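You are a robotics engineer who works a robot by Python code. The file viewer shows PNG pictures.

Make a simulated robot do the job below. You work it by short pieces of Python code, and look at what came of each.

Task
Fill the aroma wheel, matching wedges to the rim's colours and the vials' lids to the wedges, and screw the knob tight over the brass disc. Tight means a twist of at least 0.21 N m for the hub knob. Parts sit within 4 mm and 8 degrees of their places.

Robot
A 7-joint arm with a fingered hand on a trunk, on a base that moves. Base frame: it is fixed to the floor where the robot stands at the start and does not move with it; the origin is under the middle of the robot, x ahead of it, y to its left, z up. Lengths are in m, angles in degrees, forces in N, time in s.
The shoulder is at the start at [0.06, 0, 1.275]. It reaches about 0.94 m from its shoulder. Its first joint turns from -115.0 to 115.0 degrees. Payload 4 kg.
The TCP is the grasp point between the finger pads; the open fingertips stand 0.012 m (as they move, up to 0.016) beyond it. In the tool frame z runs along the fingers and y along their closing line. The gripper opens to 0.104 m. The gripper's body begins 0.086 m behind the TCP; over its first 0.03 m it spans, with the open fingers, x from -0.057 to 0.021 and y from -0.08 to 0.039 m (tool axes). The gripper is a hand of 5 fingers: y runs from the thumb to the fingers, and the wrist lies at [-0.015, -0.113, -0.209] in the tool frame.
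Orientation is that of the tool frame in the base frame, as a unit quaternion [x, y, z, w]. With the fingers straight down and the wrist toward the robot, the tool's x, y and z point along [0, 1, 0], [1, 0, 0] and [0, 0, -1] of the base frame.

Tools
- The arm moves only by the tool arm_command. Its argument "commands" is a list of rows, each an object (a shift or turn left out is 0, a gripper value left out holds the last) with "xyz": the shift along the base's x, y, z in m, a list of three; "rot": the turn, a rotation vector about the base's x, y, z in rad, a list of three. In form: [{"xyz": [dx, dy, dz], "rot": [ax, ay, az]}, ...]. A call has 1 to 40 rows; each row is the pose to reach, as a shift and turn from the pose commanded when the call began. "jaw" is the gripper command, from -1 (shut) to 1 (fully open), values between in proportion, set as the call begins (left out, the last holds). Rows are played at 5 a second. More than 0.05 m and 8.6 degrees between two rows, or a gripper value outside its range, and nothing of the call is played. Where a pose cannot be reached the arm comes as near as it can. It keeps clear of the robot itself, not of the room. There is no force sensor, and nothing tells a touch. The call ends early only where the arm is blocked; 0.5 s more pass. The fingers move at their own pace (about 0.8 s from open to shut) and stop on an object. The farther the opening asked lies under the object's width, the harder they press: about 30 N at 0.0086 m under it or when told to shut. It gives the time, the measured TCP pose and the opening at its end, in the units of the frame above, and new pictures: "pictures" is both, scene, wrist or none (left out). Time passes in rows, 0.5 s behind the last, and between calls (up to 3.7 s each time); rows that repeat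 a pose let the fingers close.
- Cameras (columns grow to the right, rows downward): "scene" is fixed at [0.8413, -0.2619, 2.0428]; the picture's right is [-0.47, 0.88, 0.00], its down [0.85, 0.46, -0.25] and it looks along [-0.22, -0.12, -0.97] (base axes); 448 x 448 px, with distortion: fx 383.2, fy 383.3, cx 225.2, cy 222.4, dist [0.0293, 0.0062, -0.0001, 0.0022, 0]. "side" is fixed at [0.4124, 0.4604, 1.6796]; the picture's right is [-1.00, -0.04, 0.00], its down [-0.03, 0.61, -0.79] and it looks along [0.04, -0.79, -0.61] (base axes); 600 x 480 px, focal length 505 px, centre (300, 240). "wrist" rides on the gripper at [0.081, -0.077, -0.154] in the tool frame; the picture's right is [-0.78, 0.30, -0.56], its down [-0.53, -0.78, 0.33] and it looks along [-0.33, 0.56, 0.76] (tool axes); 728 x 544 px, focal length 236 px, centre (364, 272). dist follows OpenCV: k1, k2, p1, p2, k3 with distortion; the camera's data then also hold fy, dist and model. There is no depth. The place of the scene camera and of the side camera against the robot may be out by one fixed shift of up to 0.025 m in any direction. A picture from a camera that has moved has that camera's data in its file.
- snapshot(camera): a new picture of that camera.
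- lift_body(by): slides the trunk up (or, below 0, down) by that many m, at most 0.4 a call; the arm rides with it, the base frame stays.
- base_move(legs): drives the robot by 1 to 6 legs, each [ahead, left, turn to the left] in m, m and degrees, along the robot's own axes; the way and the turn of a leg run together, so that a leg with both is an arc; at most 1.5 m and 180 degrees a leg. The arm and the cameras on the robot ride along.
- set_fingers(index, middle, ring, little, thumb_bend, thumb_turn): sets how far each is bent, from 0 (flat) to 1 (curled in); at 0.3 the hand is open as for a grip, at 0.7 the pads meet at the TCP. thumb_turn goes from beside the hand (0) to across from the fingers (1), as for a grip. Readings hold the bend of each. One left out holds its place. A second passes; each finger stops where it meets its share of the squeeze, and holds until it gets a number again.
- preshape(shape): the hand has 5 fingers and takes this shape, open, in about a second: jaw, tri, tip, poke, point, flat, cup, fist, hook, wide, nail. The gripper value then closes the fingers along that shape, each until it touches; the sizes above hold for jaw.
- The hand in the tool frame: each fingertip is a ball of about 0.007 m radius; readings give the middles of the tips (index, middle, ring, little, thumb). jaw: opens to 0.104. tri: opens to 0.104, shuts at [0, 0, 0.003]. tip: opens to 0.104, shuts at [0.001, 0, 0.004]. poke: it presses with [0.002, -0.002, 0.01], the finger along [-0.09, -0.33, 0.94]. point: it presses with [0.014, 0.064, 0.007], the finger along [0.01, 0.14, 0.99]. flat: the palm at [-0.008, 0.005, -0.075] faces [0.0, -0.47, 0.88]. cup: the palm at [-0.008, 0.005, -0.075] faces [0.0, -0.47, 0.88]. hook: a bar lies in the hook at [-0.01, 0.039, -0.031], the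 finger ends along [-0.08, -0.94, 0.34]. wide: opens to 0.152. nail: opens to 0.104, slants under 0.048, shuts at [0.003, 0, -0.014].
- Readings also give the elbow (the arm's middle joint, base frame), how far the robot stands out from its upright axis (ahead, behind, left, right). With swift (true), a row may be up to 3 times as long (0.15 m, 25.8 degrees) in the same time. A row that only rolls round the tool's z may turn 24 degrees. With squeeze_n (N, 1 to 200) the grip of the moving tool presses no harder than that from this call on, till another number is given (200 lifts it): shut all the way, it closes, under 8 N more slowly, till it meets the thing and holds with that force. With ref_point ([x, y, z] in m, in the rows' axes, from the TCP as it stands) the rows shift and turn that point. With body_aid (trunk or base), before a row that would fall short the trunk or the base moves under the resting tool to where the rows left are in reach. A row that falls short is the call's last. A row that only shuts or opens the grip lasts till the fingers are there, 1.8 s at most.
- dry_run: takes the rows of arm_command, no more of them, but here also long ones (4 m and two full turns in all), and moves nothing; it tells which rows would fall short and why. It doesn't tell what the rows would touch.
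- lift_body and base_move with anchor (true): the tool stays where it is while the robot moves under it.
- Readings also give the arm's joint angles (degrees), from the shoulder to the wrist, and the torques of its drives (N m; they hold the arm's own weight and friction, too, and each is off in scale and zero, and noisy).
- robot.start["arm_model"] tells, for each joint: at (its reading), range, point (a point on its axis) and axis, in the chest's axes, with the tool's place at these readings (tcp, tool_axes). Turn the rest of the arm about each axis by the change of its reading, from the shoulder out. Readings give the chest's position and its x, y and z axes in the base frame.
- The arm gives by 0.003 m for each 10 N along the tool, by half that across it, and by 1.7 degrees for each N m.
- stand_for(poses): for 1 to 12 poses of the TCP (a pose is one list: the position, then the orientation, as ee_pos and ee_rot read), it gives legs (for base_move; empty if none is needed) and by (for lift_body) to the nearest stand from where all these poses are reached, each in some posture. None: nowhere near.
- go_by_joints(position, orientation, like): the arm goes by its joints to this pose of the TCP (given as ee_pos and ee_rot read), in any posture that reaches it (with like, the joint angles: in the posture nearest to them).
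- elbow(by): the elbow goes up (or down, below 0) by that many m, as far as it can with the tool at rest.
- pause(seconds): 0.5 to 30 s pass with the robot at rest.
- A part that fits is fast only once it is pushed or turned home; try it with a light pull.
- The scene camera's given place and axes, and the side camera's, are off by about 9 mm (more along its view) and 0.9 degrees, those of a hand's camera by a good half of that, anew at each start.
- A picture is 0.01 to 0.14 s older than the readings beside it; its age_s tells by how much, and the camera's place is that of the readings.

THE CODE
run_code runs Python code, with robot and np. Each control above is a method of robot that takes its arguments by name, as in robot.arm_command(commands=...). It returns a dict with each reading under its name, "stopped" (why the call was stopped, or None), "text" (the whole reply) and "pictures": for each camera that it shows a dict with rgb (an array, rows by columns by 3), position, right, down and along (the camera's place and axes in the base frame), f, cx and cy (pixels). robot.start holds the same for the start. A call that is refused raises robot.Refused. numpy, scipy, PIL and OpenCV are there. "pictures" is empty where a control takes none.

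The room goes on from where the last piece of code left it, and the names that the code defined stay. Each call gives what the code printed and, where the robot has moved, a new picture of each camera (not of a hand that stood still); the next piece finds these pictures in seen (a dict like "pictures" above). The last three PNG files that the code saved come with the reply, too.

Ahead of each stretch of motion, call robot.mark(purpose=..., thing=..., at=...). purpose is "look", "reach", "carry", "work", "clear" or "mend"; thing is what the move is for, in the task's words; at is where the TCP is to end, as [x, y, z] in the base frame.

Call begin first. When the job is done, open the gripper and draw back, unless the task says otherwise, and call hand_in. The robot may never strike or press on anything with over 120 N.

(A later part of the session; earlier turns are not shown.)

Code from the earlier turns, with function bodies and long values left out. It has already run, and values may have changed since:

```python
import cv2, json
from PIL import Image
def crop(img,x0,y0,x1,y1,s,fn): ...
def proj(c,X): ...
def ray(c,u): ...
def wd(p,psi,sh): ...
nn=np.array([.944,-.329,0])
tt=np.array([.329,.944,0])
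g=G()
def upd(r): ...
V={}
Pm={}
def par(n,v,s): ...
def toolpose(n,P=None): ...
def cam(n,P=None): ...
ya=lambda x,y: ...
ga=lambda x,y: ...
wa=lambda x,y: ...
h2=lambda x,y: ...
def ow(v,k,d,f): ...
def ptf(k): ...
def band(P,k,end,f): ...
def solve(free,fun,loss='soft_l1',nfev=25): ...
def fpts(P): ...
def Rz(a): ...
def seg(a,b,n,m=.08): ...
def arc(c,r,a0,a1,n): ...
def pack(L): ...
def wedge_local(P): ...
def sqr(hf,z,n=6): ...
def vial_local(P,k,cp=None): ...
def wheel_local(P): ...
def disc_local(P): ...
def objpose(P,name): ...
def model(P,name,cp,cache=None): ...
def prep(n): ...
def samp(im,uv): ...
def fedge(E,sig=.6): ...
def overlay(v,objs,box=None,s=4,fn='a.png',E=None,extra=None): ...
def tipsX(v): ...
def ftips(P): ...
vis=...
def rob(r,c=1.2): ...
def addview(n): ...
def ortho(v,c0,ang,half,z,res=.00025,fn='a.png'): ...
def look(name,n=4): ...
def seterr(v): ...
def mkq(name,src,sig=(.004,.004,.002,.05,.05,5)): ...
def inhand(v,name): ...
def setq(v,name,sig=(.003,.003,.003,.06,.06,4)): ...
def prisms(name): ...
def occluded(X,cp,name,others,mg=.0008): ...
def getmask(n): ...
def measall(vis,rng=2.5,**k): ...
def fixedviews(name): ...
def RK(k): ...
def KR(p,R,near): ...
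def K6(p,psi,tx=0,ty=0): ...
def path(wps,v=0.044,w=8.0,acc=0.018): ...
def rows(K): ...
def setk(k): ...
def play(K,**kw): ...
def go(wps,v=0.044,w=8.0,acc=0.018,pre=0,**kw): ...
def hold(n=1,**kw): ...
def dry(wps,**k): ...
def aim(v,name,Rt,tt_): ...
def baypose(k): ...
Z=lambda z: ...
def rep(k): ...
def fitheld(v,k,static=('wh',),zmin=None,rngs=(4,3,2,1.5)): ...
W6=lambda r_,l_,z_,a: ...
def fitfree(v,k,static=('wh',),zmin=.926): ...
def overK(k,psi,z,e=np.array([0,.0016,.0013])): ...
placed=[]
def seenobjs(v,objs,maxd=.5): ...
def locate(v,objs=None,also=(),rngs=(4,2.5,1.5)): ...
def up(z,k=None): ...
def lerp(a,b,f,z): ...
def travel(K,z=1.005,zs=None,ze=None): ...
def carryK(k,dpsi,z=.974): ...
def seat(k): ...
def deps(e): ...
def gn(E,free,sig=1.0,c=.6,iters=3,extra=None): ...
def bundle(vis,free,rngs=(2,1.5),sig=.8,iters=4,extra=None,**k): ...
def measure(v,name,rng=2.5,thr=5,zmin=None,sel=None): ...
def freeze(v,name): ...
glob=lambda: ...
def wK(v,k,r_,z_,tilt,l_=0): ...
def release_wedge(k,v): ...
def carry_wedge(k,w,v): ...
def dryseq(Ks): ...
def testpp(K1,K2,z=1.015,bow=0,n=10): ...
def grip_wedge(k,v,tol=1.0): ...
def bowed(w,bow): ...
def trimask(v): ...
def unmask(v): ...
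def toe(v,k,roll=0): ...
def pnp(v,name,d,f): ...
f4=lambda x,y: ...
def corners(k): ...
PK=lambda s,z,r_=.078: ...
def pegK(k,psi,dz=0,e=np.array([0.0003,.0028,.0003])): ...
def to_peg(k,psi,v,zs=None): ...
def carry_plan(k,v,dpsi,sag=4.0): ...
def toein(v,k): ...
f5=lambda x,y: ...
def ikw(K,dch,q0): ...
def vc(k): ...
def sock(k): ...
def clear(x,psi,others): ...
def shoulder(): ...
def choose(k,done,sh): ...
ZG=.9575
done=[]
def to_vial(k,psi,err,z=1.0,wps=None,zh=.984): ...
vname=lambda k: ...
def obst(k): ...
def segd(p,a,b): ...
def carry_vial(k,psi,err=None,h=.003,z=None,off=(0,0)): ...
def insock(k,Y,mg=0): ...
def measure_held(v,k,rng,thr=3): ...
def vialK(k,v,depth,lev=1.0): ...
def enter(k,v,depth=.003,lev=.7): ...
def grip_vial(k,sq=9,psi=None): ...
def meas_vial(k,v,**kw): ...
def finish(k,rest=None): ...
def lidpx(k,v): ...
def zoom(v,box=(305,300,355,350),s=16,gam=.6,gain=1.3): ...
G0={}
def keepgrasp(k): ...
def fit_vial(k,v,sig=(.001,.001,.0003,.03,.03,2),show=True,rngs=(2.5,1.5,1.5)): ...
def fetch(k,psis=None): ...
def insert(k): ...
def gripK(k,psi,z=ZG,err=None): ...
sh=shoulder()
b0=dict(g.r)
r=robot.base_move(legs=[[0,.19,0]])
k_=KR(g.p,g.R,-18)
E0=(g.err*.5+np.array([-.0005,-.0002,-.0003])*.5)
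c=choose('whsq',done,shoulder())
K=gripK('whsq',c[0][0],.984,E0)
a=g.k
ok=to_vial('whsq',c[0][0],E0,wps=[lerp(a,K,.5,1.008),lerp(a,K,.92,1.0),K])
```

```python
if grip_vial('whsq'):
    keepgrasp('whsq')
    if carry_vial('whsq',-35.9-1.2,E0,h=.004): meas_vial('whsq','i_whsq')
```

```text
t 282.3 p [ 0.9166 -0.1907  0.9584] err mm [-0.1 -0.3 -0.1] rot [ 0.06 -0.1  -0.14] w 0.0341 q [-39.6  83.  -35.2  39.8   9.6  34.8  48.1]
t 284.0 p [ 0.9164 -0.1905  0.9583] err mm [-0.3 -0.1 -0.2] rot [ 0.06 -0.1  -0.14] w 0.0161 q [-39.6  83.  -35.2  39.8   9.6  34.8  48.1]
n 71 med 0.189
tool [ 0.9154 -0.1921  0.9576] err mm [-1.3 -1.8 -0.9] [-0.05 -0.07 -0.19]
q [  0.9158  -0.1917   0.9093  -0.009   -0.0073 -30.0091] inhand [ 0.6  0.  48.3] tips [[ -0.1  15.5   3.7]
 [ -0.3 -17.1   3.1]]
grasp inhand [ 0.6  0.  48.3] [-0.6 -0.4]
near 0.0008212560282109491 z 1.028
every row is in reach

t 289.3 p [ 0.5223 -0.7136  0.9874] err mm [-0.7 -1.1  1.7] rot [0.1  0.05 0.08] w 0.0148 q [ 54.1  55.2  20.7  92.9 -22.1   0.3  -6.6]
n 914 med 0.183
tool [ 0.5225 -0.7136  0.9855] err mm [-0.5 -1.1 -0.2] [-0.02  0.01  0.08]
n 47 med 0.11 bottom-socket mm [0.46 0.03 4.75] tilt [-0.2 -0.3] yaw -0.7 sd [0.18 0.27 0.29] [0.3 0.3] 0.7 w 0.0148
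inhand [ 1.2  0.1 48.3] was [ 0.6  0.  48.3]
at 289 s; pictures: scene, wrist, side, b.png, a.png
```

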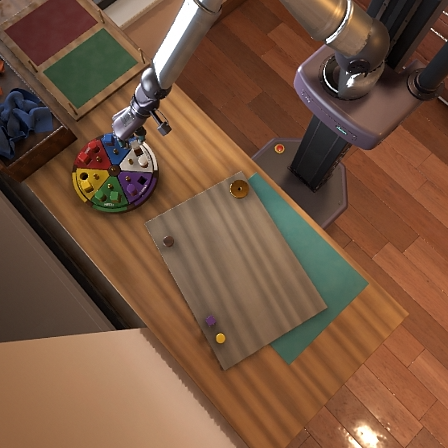

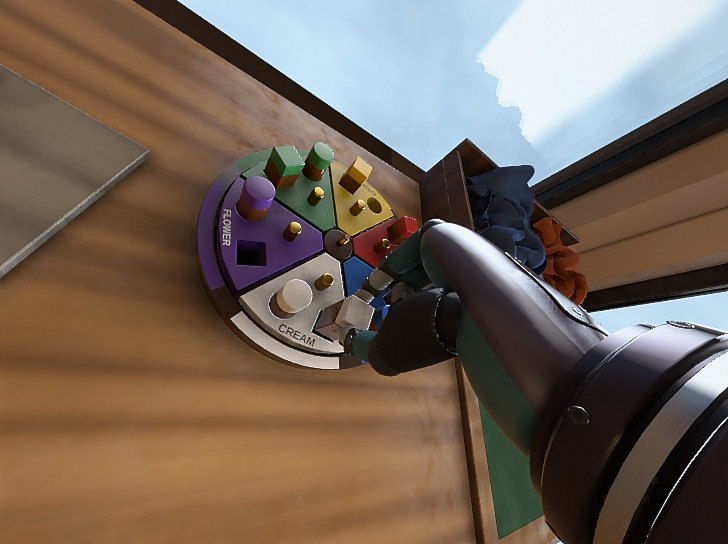

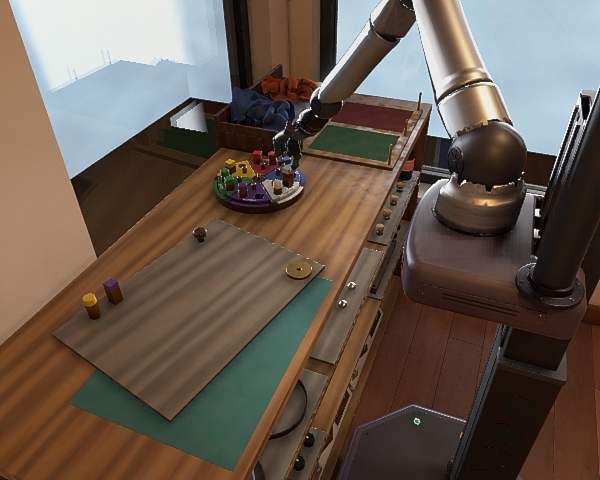

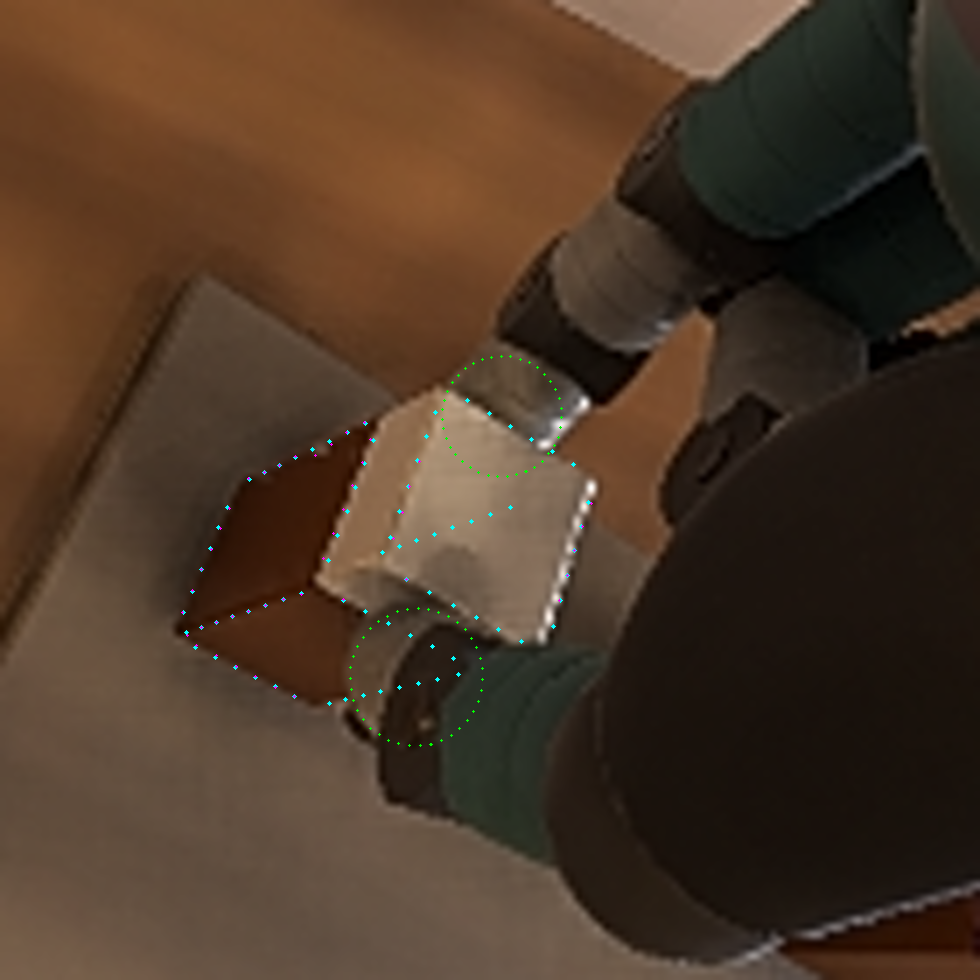

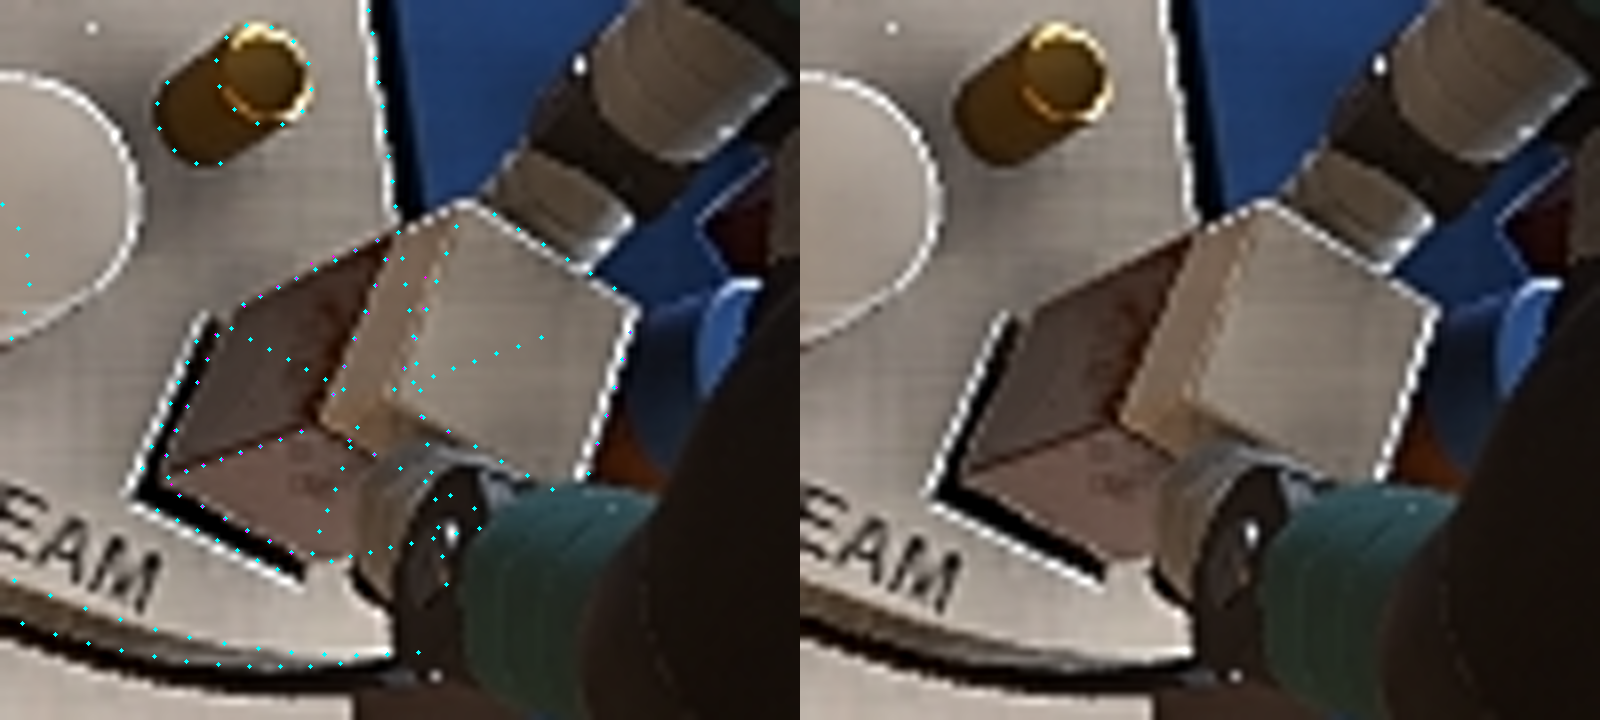

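```python
E0=np.array([-.0008,-.001,-.0007])
if insert('whsq'): fetch('yelR',(-4,-36))
```

```text
move [-0.3 -0.2 -8.7] [0.7 0.2 0.2]
t 290.7 p [ 0.5215 -0.7128  0.9761] err mm [-1.2 -0.1 -0.9] rot [-0.06 -0.19 -0.24] w 0.0148 q [ 54.4  56.6  20.8  92.4 -22.6  -0.4  -7.2]
n 900 med 0.186
tool [ 0.5216 -0.7135  0.9756] err mm [-1.1 -0.8 -1.4] [-0.18 -0.15 -0.09]
n 32 med 0.1 bottom-socket mm [-0.33 -0.11 -4.89] tilt [-0.7 -0.5] yaw 0.0 sd [0.34 0.75 0.78] [0.9 0.5] 0.8 w 0.0148
inhand [ 1.1  0.4 48. ] was [ 1.2  0.1 48.3]
lid shift px [0.05 0.3 ] depth 5.2
t 291.6 p [ 0.5217 -0.7133  0.9626] err mm [-1.2 -0.6 -0.5] rot [-0.06 -0.19 -0.08] w 0.0148 q [ 53.6  58.3  19.9  91.9 -22.6  -1.8  -7.3]
t 293.1 p [ 0.5216 -0.7132  0.9625] err mm [-1.3 -0.5 -0.6] rot [-0.22 -0.14 -0.08] w 0.0308 q [ 53.6  58.3  19.9  91.9 -22.5  -1.8  -7.2]
yelR [(np.float64(-4.0), -6, np.float64(22.7), np.float64(0.616)), (np.float64(-30.0), 19, np.float64(17.1), np.float64(0.66))]
every row is in reach

t 297.7 p [ 0.8906 -0.2357  0.984 ] err mm [ 1.6 -0.6 -0.7] rot [-0.15  0.33 -0.3 ] w 0.0308 q [-21.5  68.4  -3.6  58.4  -2.9  16.5   9.2]
n 92 med 0.256
tool [ 0.8892 -0.2359  0.9831] err mm [ 0.2 -0.7 -1.6] [-0.24  0.22 -0.18]
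dv [-0.4027 -0.019   0.0191]
vial [ 0.8891 -0.2353 -0.    ]
t 298.7 p [ 0.888  -0.234   0.9597] err mm [-0.6  0.8  1. ] rot [-0.15  0.33 -0.3 ] w 0.0308 q [-21.7  71.   -3.9  57.9  -2.8  14.4   9.5]
t 300.2 p [ 0.8877 -0.2341  0.9592] err mm [-0.9  0.7  0.5] rot [-0.15  0.33 -0.3 ] w 0.0176 q [-21.7  71.   -3.9  57.9  -2.8  14.4   9.6]
n 52 med 0.215
tool [ 0.8866 -0.2349  0.9576] err mm [-2.  -0.1 -1.1] [-0.18  0.31 -0.28]
q [ 0.8874 -0.2347  0.9093  0.0073 -0.0348 -0.0018] inhand [ 0.5  1.1 48.3] tips [[  1.2  15.    3.8]
 [  0.4 -18.1   2.8]]
grasp inhand [ 0.6  1.1 48.2] [ 0.5 -2.2]
near 0.00048279278648015374 z 1.028
every row is in reach

t 304.6 p [ 0.665  -0.8181  0.9852] err mm [-1.2 -0.9  0.3] rot [-0.1  0.2  0. ] w 0.0176 q [ 40.   76.   17.3  44.3  -6.7  25.6 -18.7]
n 795 med 0.221
tool [ 0.6641 -0.8178  0.9834] err mm [-2.1 -0.6 -1.5] [-0.11  0.16  0.05]
n 32 med 0.23 bottom-socket mm [-1.38  0.61  2.73] tilt [-0.3 -2.1] yaw 5.1 sd [0.35 0.42 0.29] [0.5 0.6] 2.0 w 0.0176
inhand [ 0.9  1.  48.2] was [ 0.6  1.1 48.2]
at 305 s; pictures: scene, wrist, side, c.png, b.png, a.png
```

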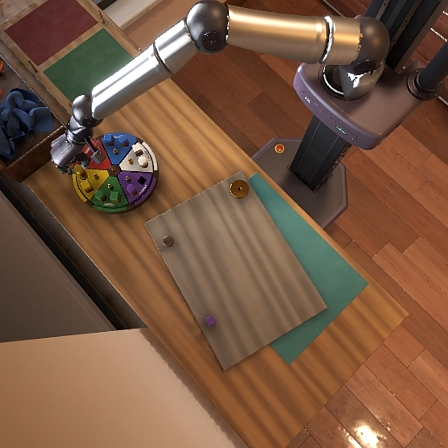

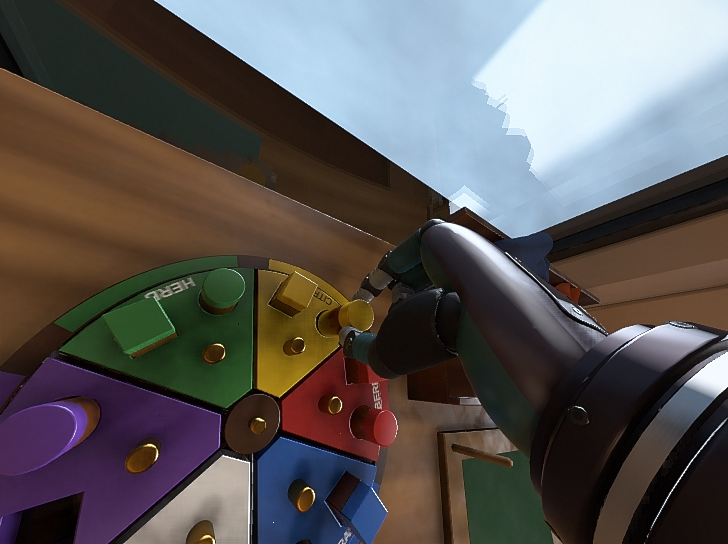

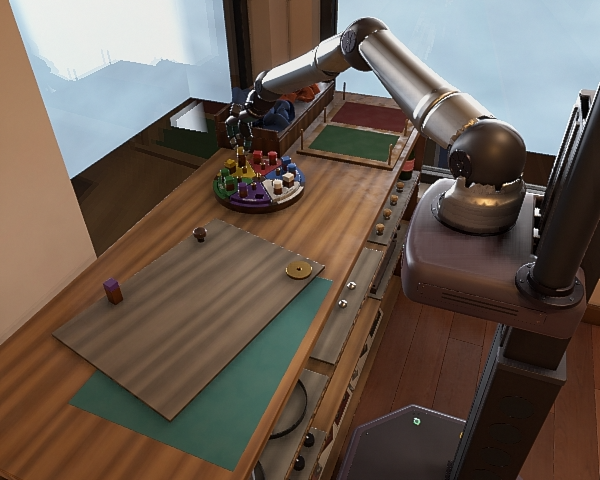

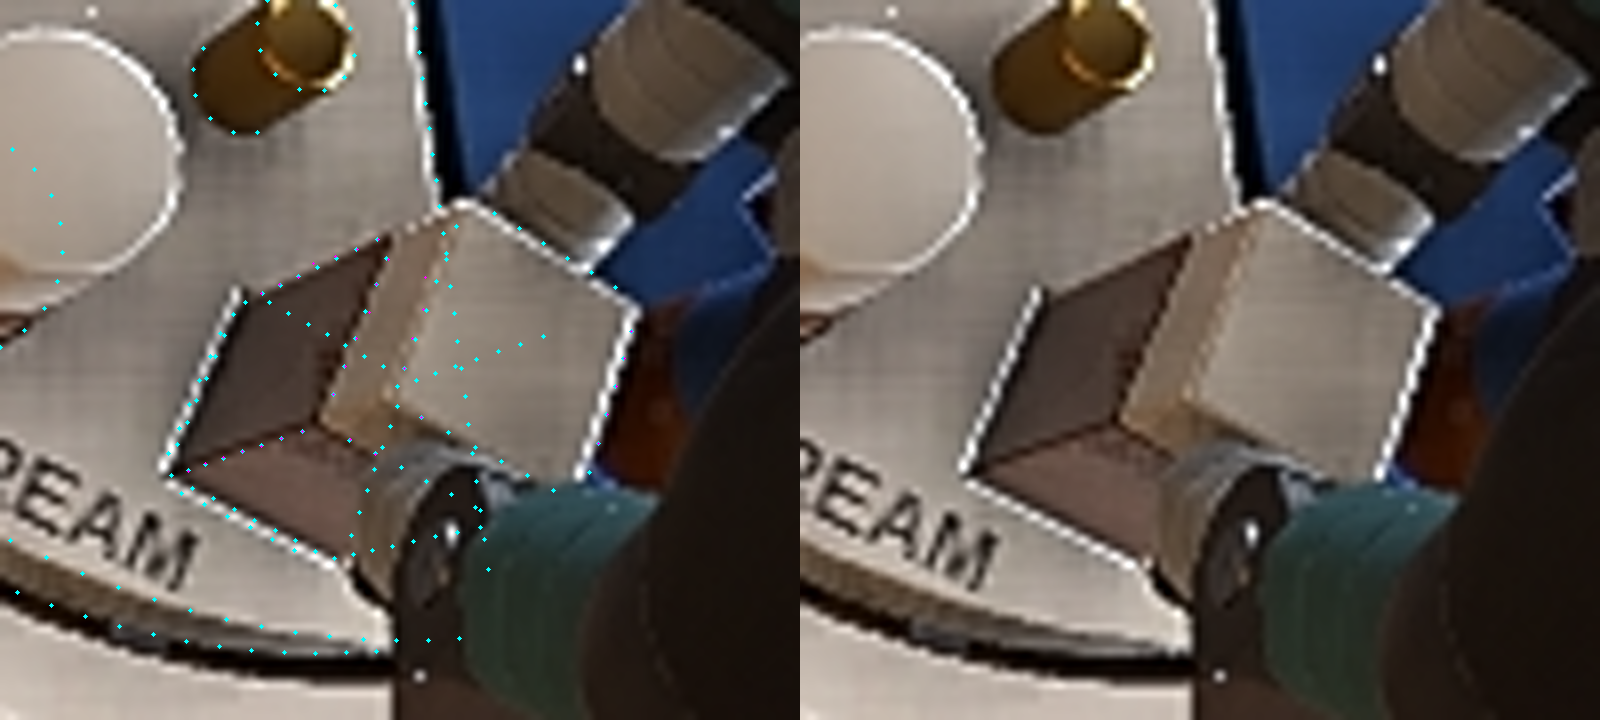

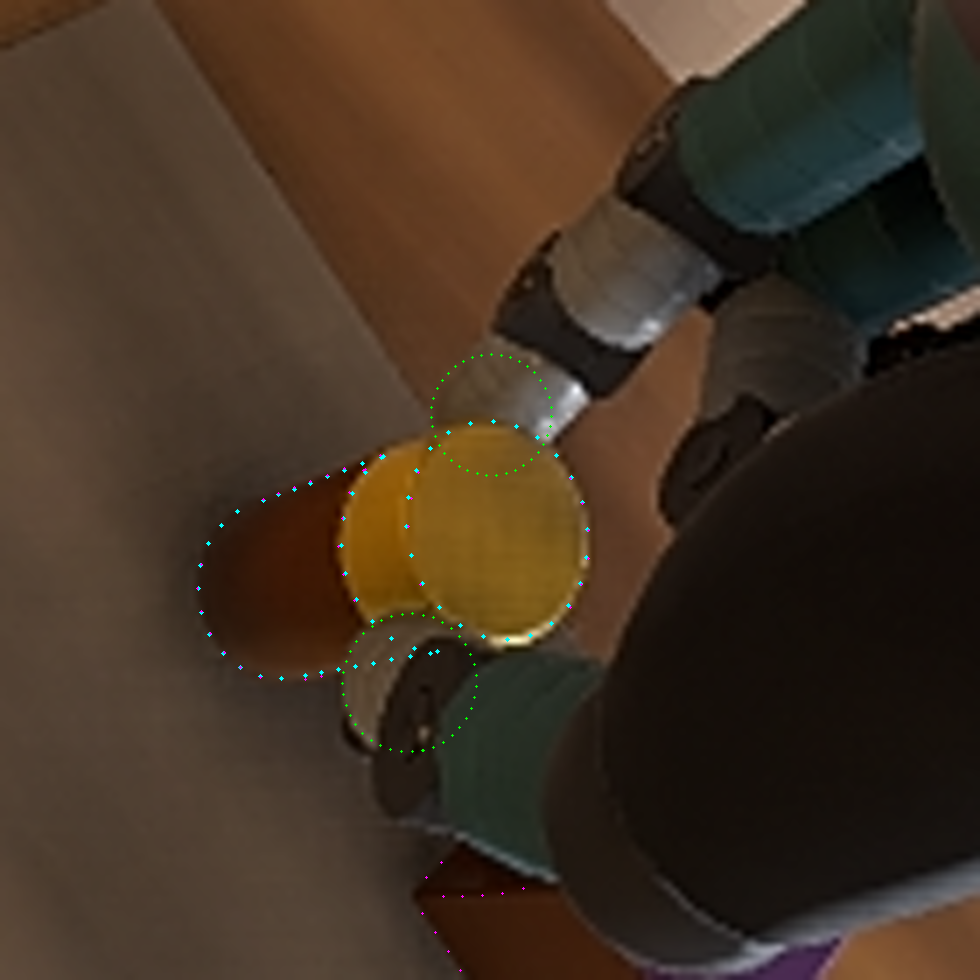

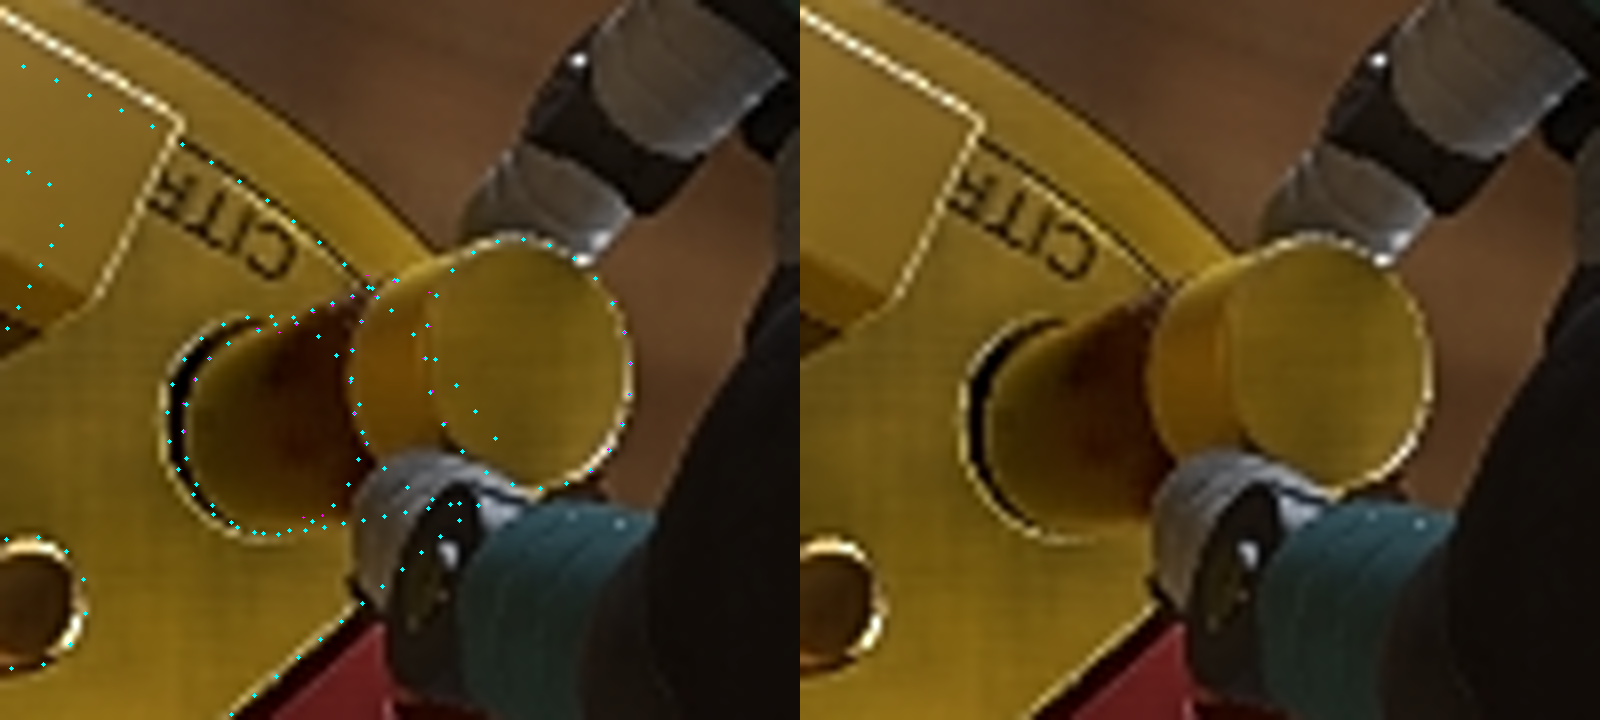

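```python
if insert('yelR'):
    c=choose('pursq',done,shoulder()); print(c, [ (p,wd(sock('pursq')[0]+[0,0,.03],p,shoulder())) for p in (-6.1,-96.1)])
    if to_vial('pursq',c[0][0],E0) and grip_vial('pursq'):
        keepgrasp('pursq')
        if carry_vial('pursq',-6.1-1,E0,h=.0035): meas_vial('pursq','i_pursq')
```

```text
move [ 2.6 -0.8 -6.7] [0.  0.2 1.5]
t 307.1 p [ 0.6694 -0.8202  0.9779] err mm [ 0.6 -2.2 -0.3] rot [-0.38 -0.14  0.16] w 0.0176 q [ 38.6  77.5  16.   41.4  -7.   27.3 -17.7]
n 773 med 0.215
tool [ 0.6684 -0.8187  0.9771] err mm [-0.4 -0.7 -1.1] [-0.34 -0.13  0.03]
n 26 med 0.18 bottom-socket mm [ 1.53 -0.35 -3.42] tilt [-1.  -0.1] yaw 5.1 sd [0.33 0.74 0.75] [0.8 0.5] 3.0 w 0.0176
inhand [ 0.6  0.7 48. ] was [ 0.9  1.  48.2]
lid shift px [0.6  0.17] depth 3.6
t 308.4 p [ 0.6661 -0.8185  0.9618] err mm [-2.  -0.7 -0.9] rot [-0.22 -0.19  0.16] w 0.0176 q [ 38.6  79.2  16.1  40.8  -7.   26.3 -18.1]
t 309.8 p [ 0.6663 -0.8186  0.9621] err mm [-1.8 -0.8 -0.6] rot [-0.38 -0.14  0.11] w 0.032 q [ 38.6  79.2  16.1  40.8  -7.   26.3 -18.1]
[(np.float64(-32.635970461674106), -31, 9000.0, np.float64(0.598)), (np.float64(-96.09379458930897), -53, np.float64(25.0), np.float64(0.522))] [(-6.1, np.float64(0.5207655630951871)), (-96.1, np.float64(0.5217659917235661))]
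every row is in reach

t 314.5 p [ 0.8598 -0.2807  0.9838] err mm [-0.9 -1.5 -0.9] rot [-0.31  0.09 -0.13] w 0.032 q [-36.5  69.5 -29.8  64.7   5.2  20.8  41.6]
n 63 med 0.161
tool [ 0.8585 -0.28    0.9836] err mm [-2.3 -0.8 -1.1] [-0.36  0.12 -0.04]
dv [-0.0006  0.0011  0.1256]
vial [  0.8611  -0.2809 -31.001 ]
t 315.5 p [ 0.861  -0.2799  0.9575] err mm [-0.7  0.1 -0.9] rot [-0.43  0.29 -0.18] w 0.032 q [-35.5  72.1 -28.7  63.7   5.1  18.5  40.8]
t 316.9 p [ 0.8609 -0.2798  0.9573] err mm [-0.8  0.2 -1.1] rot [-0.43  0.29 -0.18] w 0.0173 q [-35.5  72.2 -28.7  63.7   5.1  18.5  40.8]
n 44 med 0.183
tool [ 0.8596 -0.2805  0.9581] err mm [-2.2 -0.5 -0.3] [-0.33  0.19 -0.13]
q [  0.8608  -0.2803   0.9093  -0.0194  -0.0304 -29.0985] inhand [ 1.1  1.  48.9] tips [[ -0.1  13.9   3.7]
 [ -0.4 -18.5   2.8]]
grasp inhand [ 1.1  1.1 48.9] [-1.1 -1.8]
near 0.03869628841373078 z 1.014
every row is in reach

t 321.3 p [ 0.5973 -0.6566  0.9857] err mm [1.  0.1 0.1] rot [-0.16  0.01 -0.12] w 0.0172 q [ 61.6  66.6  43.7  85.  -30.   16.  -32.7]
n 629 med 0.255
tool [ 0.5965 -0.6577  0.9845] err mm [ 0.1 -1.  -1.1] [-0.17  0.   -0.07]
n 44 med 0.15 bottom-socket mm [0.47 0.16 3.13] tilt [ 0.3 -1.6] yaw 1.3 sd [0.22 0.24 0.29] [0.3 0.4] 0.7 w 0.0172
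inhand [ 1.3  0.6 48.9] was [ 1.1  1.1 48.9]
at 321 s; pictures: scene, wrist, side, c.png, b.png, a.png
```

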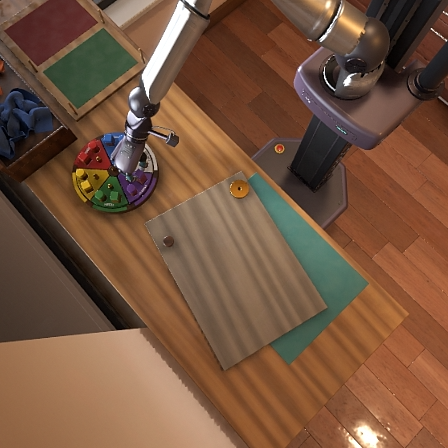

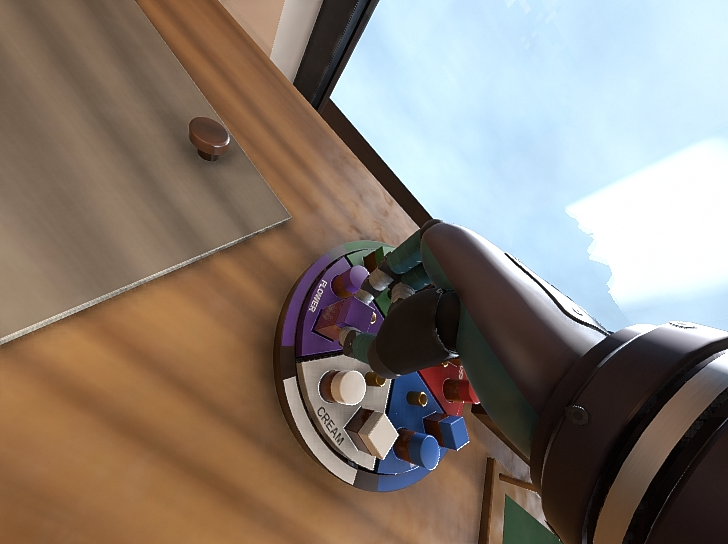

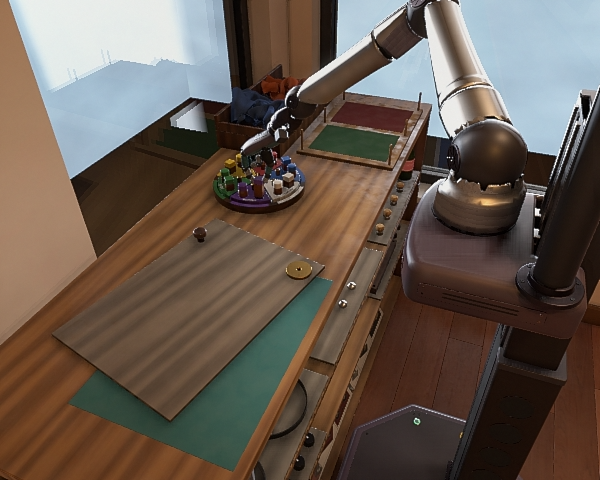

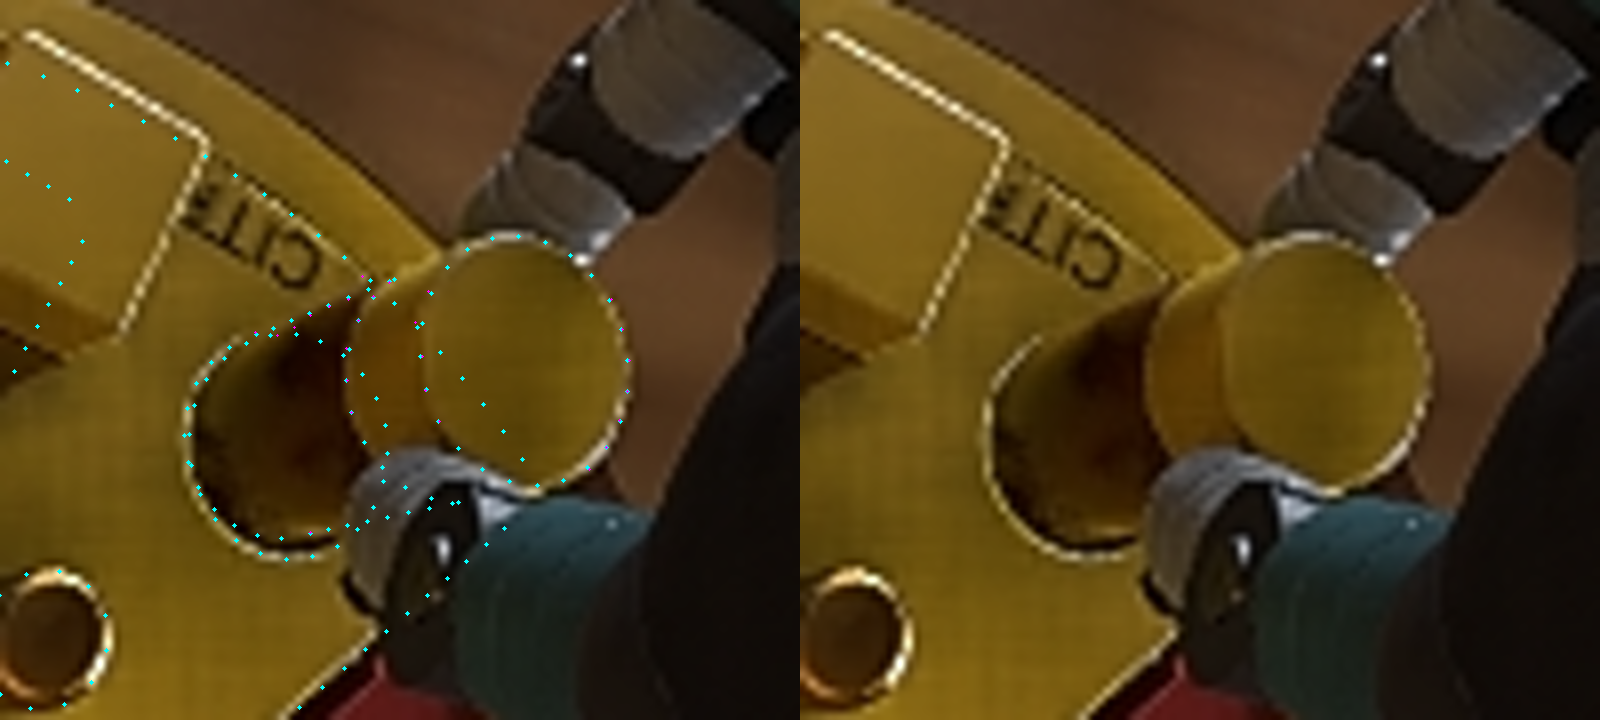

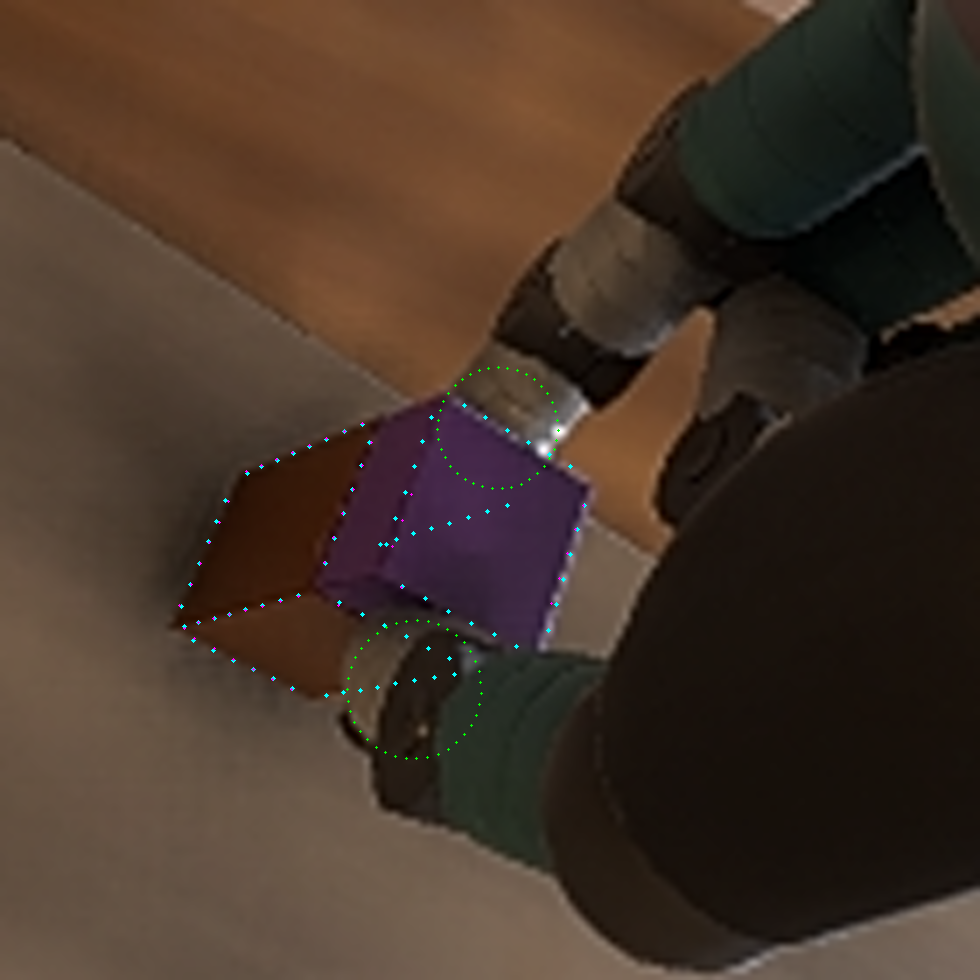

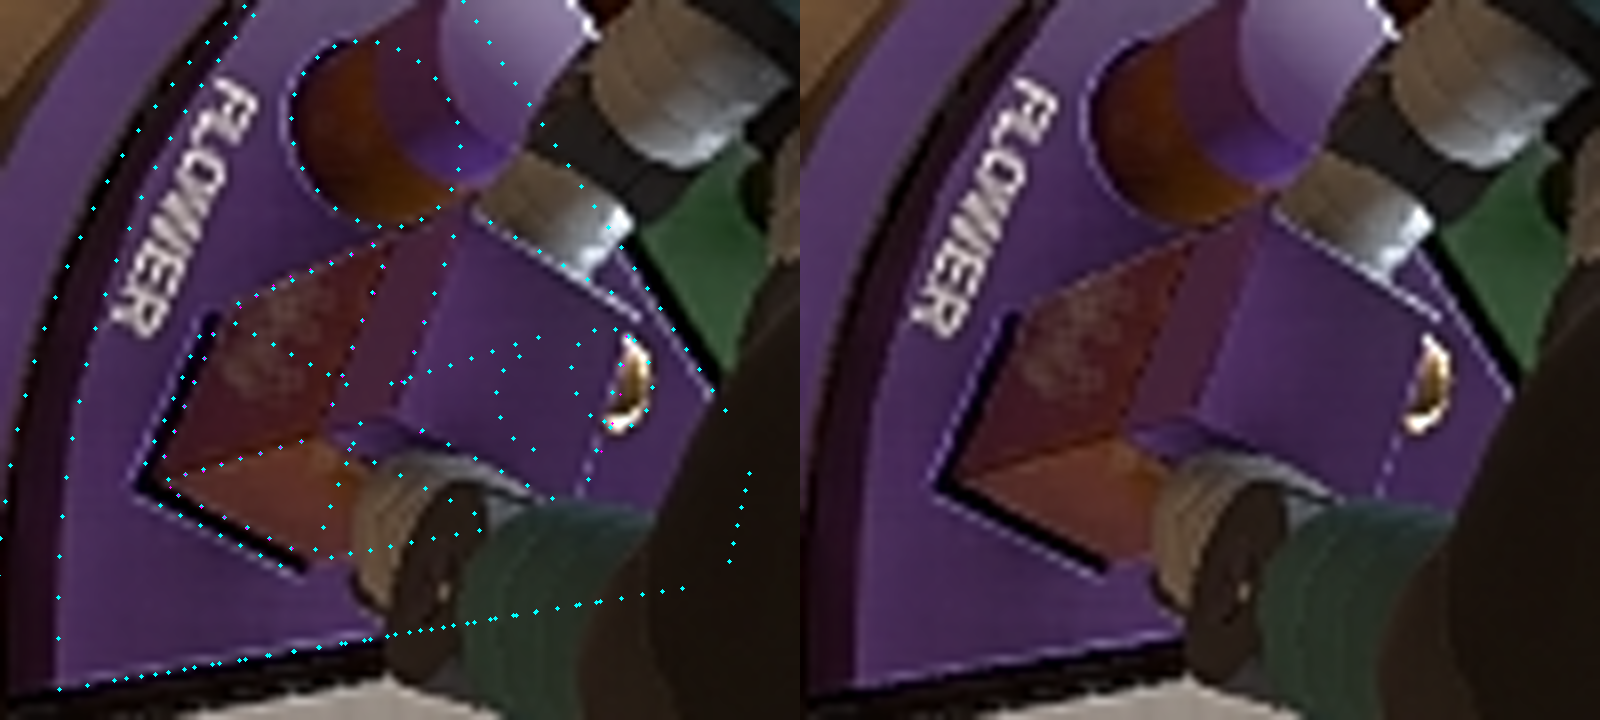

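```python
v='i_pursq'; c=cam(v); p,R=toolpose(v)
def onplane(px,x=0.001):
    d=R.T@ray(c,np.array(px,float)); o=R.T@(c['position']-p); return (o+d*(x-o[0])/d[0])*1e3
for nm,px in dict(tipseg=(363.5,296.5),dip=(369,288.5),mid=(379.5,281),pip=(388,270)).items(): print(nm,onplane(px).round(1),onplane(px,.004).round(1))
print(V[v]['tips'][[0,4]]*1e3)
for j in ('purR','whR'): print(j,(R.T@(sock(j)[0]-p)*1e3).round(1))
crop(V[v]['rgb'],335,230,435,330,9,'a.png')
```

```text
tipseg [ 1.  16.7  0.2] [ 4.  13.1 -5.8]
dip [ 1.  23.  -4.5] [  4.   19.2 -10.3]
mid [  1.   25.7 -17.2] [  4.   21.8 -22.5]
pip [  1.   33.4 -24.7] [  4.   29.2 -29.7]
[[ -0.1  13.9   3.7]
 [ -0.4 -18.5   2.8]]
purR [ 1.9 44.  52. ]
whR [-25.2 -45.1  52. ]
at 321 s; pictures: a.png
```

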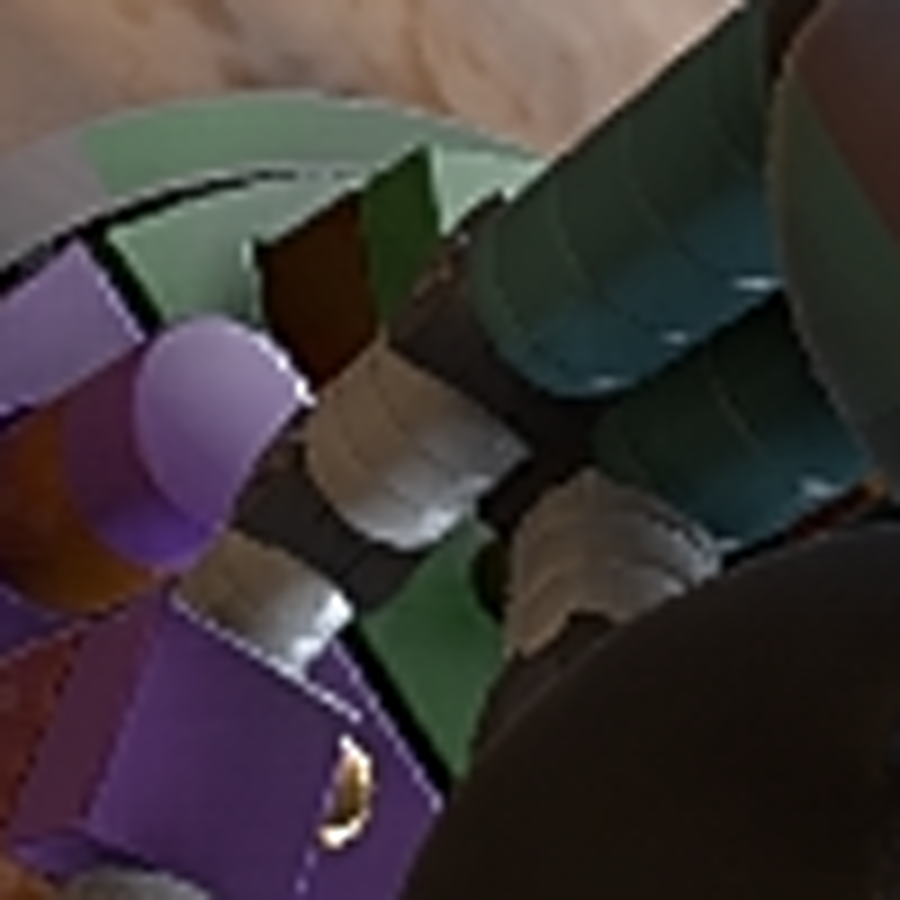

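```python
k='pursq'; a=lidpx(k,'i_'+k); w0=g.r['gripper_width']; enter(k,'i_'+k,depth=.004); meas_vial(k,'j_'+k,sig=(.001,.001,.001,.03,.03,3)); b=lidpx(k,'j_'+k)
g.ht[2]=G0[k]['ht'][2]; d=np.linalg.norm(a-b,axis=1); dep=sock(k)[0][2]-(g.cp[2]+g.err[2]-g.ht[2]); print('lid shift px',d.round(2),'depth',round(dep*1e3,1))
if d[0]<.7 and d[1]<1.2 and dep>.002:
    x,a=sock(k); K=g.k-Z(.0194-.0035-dep); go([K],v=.008,acc=.006)
    robot.mark(purpose='clear',thing=vname(k),at=[float(c) for c in K[:3]+[0,0,.04]])
    hold(1,jaw=-.52); par('P_'+k,[x[0],x[1],a],[.0007,.0007,2]); done.append(k); placed.append('P_'+k)
for l in g.log:
    if l.get('shape')=='tri': print(l['time'],l['gripper_width'],l['bend'],(np.array(l['fingertips'])*1e3).round(1).tolist())
```

```text
move [ 0.4  0.  -7.1] [-1.3 -0.2  1.1]
t 322.6 p [ 0.5963 -0.6566  0.9789] err mm [-0.5  0.   0.5] rot [ 0.11 -0.12 -0.06] w 0.0172 q [ 59.8  66.2  41.4  84.7 -29.6  15.2 -30.7]
n 602 med 0.241
tool [ 0.5966 -0.6573  0.9773] err mm [-0.1 -0.7 -1.1] [ 0.14 -0.04 -0.1 ]
n 32 med 0.1 bottom-socket mm [-0.17  0.41 -3.65] tilt [ 0. -1.] yaw -0.4 sd [0.55 0.63 0.83] [0.8 0.6] 0.9 w 0.0172
inhand [ 1.2  0.6 48.5] was [ 1.3  0.6 48.9]
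lid shift px [0.32 0.21] depth 4.0
t 323.8 p [ 0.5955 -0.6564  0.9676] err mm [-1.3  0.2  1. ] rot [ 0.03 -0.2  -0.06] w 0.0173 q [ 59.5  67.6  40.8  84.3 -30.   14.2 -31.1]
t 325.0 p [ 0.5955 -0.6564  0.9677] err mm [-1.3  0.2  1.1] rot [ 0.03 -0.2  -0.06] w 0.0256 q [ 59.4  67.6  40.7  84.2 -29.9  14.2 -31. ]
68.8 0.0943 [0.35, 0.37, 0.96, 0.97, 0.32, 0.98] [[7.3, 49.9, 4.8], [-9.9, 50.5, 4.2], [-24.6, -6.9, -56.7], [-36.1, -8.3, -62.8], [-0.6, -57.3, 2.4]]
71.1 0.0268 [0.59, 0.59, 0.95, 0.96, 0.59, 1.0] [[8.0, 21.2, 4.6], [-8.9, 20.7, 3.7], [-25.0, -6.9, -55.0], [-36.2, -8.3, -62.2], [0.4, -22.1, 3.2]]
72.7 0.0046 [0.7, 0.68, 0.99, 1.0, 0.67, 1.0] [[8.4, 5.6, 3.1], [-8.0, 10.0, 3.9], [-24.8, -7.4, -60.4], [-36.3, -7.9, -66.8], [1.1, -9.8, 2.8]]
73.9 0.0042 [0.7, 0.68, 1.0, 1.0, 0.68, 1.0] [[9.2, 6.6, 3.9], [-9.7, 9.4, 3.9], [-24.5, -4.6, -65.2], [-36.9, -5.9, -69.9], [0.8, -9.3, 2.0]]
79.5 0.0044 [0.71, 0.69, 1.0, 1.0, 0.68, 1.0] [[8.4, 3.7, 2.9], [-9.7, 9.4, 3.9], [-24.5, -4.6, -65.2], [-36.9, -5.9, -69.9], [-0.3, -9.0, 2.4]]
81.7 0.0047 [0.71, 0.68, 1.0, 1.0, 0.68, 1.0] [[8.4, 3.7, 2.9], [-9.3, 10.4, 3.6], [-24.5, -4.6, -65.2], [-36.9, -5.9, -69.9], [-1.6, -8.6, 1.8]]
84.3 0.0047 [0.71, 0.68, 1.0, 1.0, 0.68, 1.0] [[7.6, 5.0, 3.0], [-9.3, 10.4, 3.6], [-24.5, -4.6, -65.2], [-36.9, -5.9, -69.9], [1.5, -8.2, 1.4]]
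85.7 0.0042 [0.7, 0.69, 1.0, 1.0, 0.68, 1.0] [[8.4, 5.8, 2.4], [-8.7, 9.4, 4.1], [-24.5, -4.6, -65.2], [-36.9, -5.9, -69.9], [1.5, -8.2, 1.4]]
87.3 0.0001 [0.7, 0.73, 0.99, 1.0, 0.72, 1.0] [[8.8, 4.7, 4.4], [-8.5, -4.7, -0.4], [-25.2, -6.6, -61.9], [-35.4, -7.1, -67.4], [2.0, -1.2, 1.6]]
90.2 0.0001 [0.7, 0.73, 1.0, 1.0, 0.72, 1.0] [[8.8, 4.7, 4.4], [-8.9, -2.9, 0.1], [-25.0, -5.1, -66.8], [-36.7, -4.8, -70.5], [2.0, -1.2, 1.6]]
at 325 s; pictures: scene, wrist, side, a.png
```

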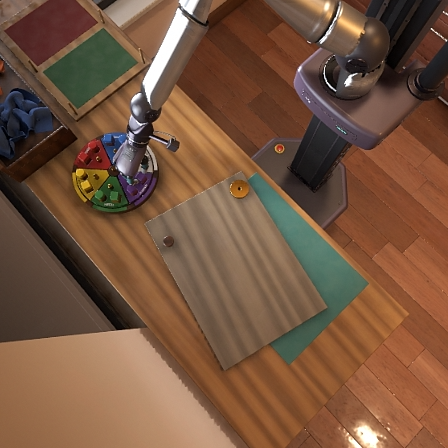

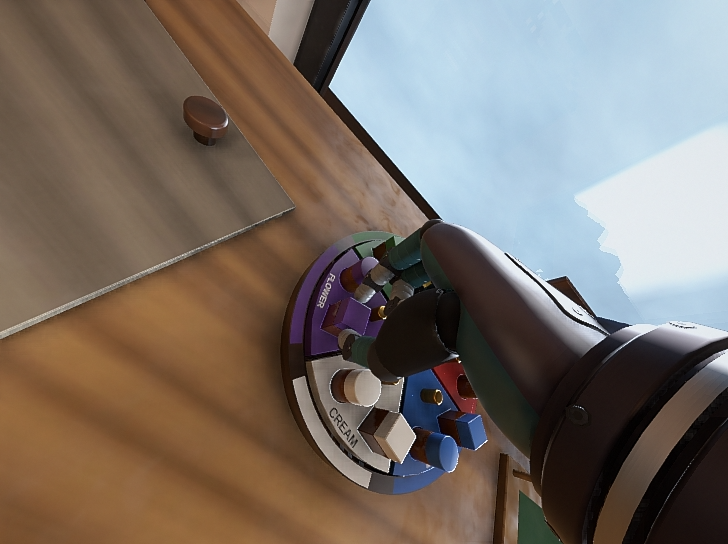

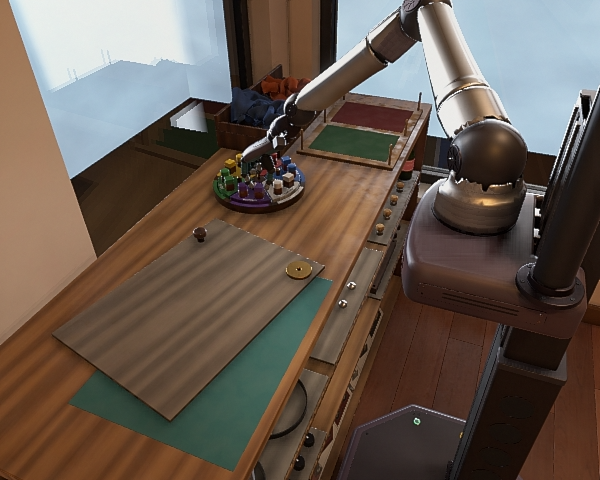

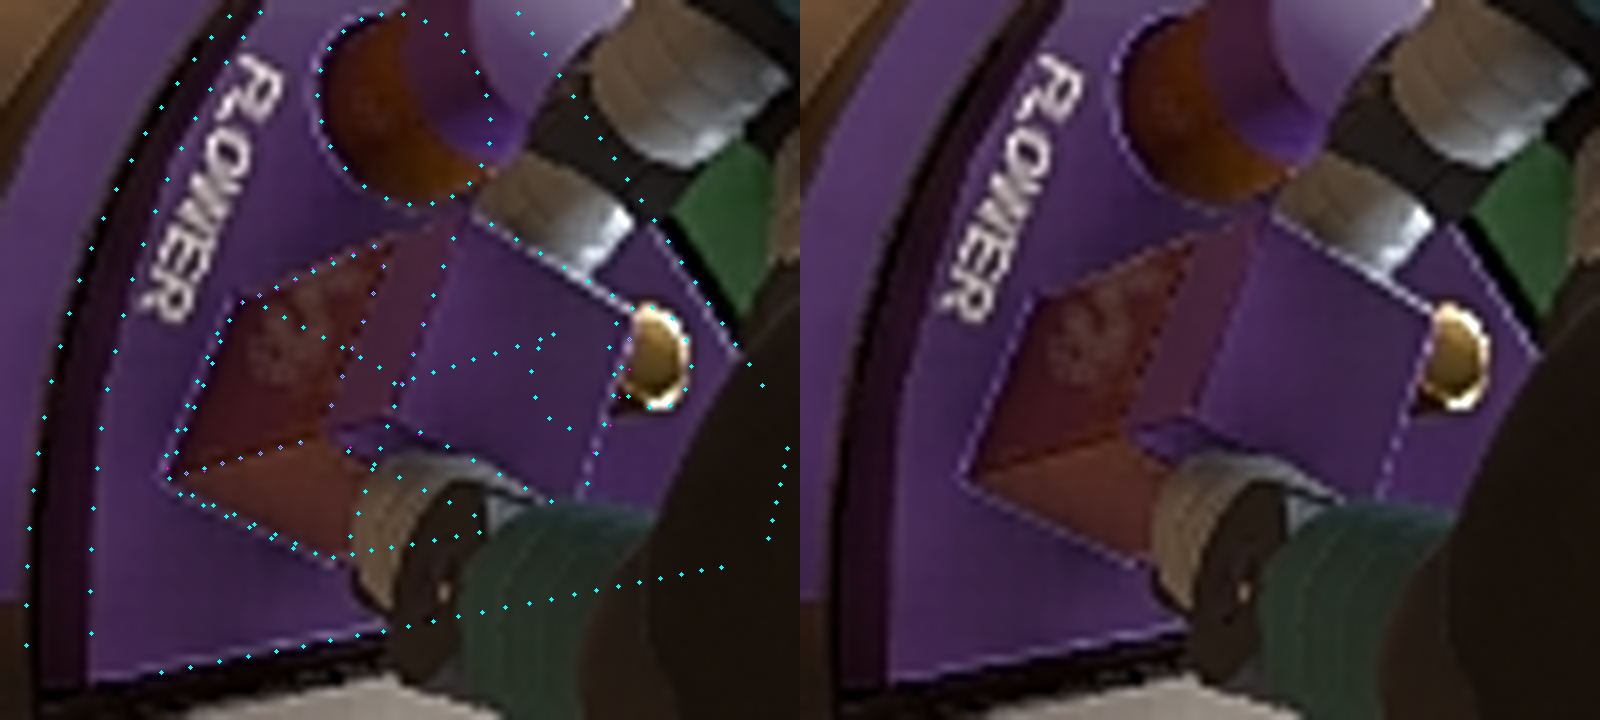

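```python
kv=['i_whR','j_whR','i_purR','j_purR','i_grnsq','j_pursq','i_bluR','h_redsq']
T=[]
for v in kv:
    q=proj(cam(v),np.array([.7225,-.4925,.927]))[0].astype(int); x0,y0=max(0,q[0]-40),max(0,q[1]-40)
    im=V[v]['rgb'][y0:y0+80,x0:x0+80].astype(np.float32)/255; T.append(cv2.resize((np.clip(im*1.4,0,1)**.7*255).astype(np.uint8),(400,400),interpolation=cv2.INTER_CUBIC))
Image.fromarray(np.vstack([np.hstack(T[:4]),np.hstack(T[4:])])).save('a.png')
```

```text
at 325 s; pictures: a.png
```

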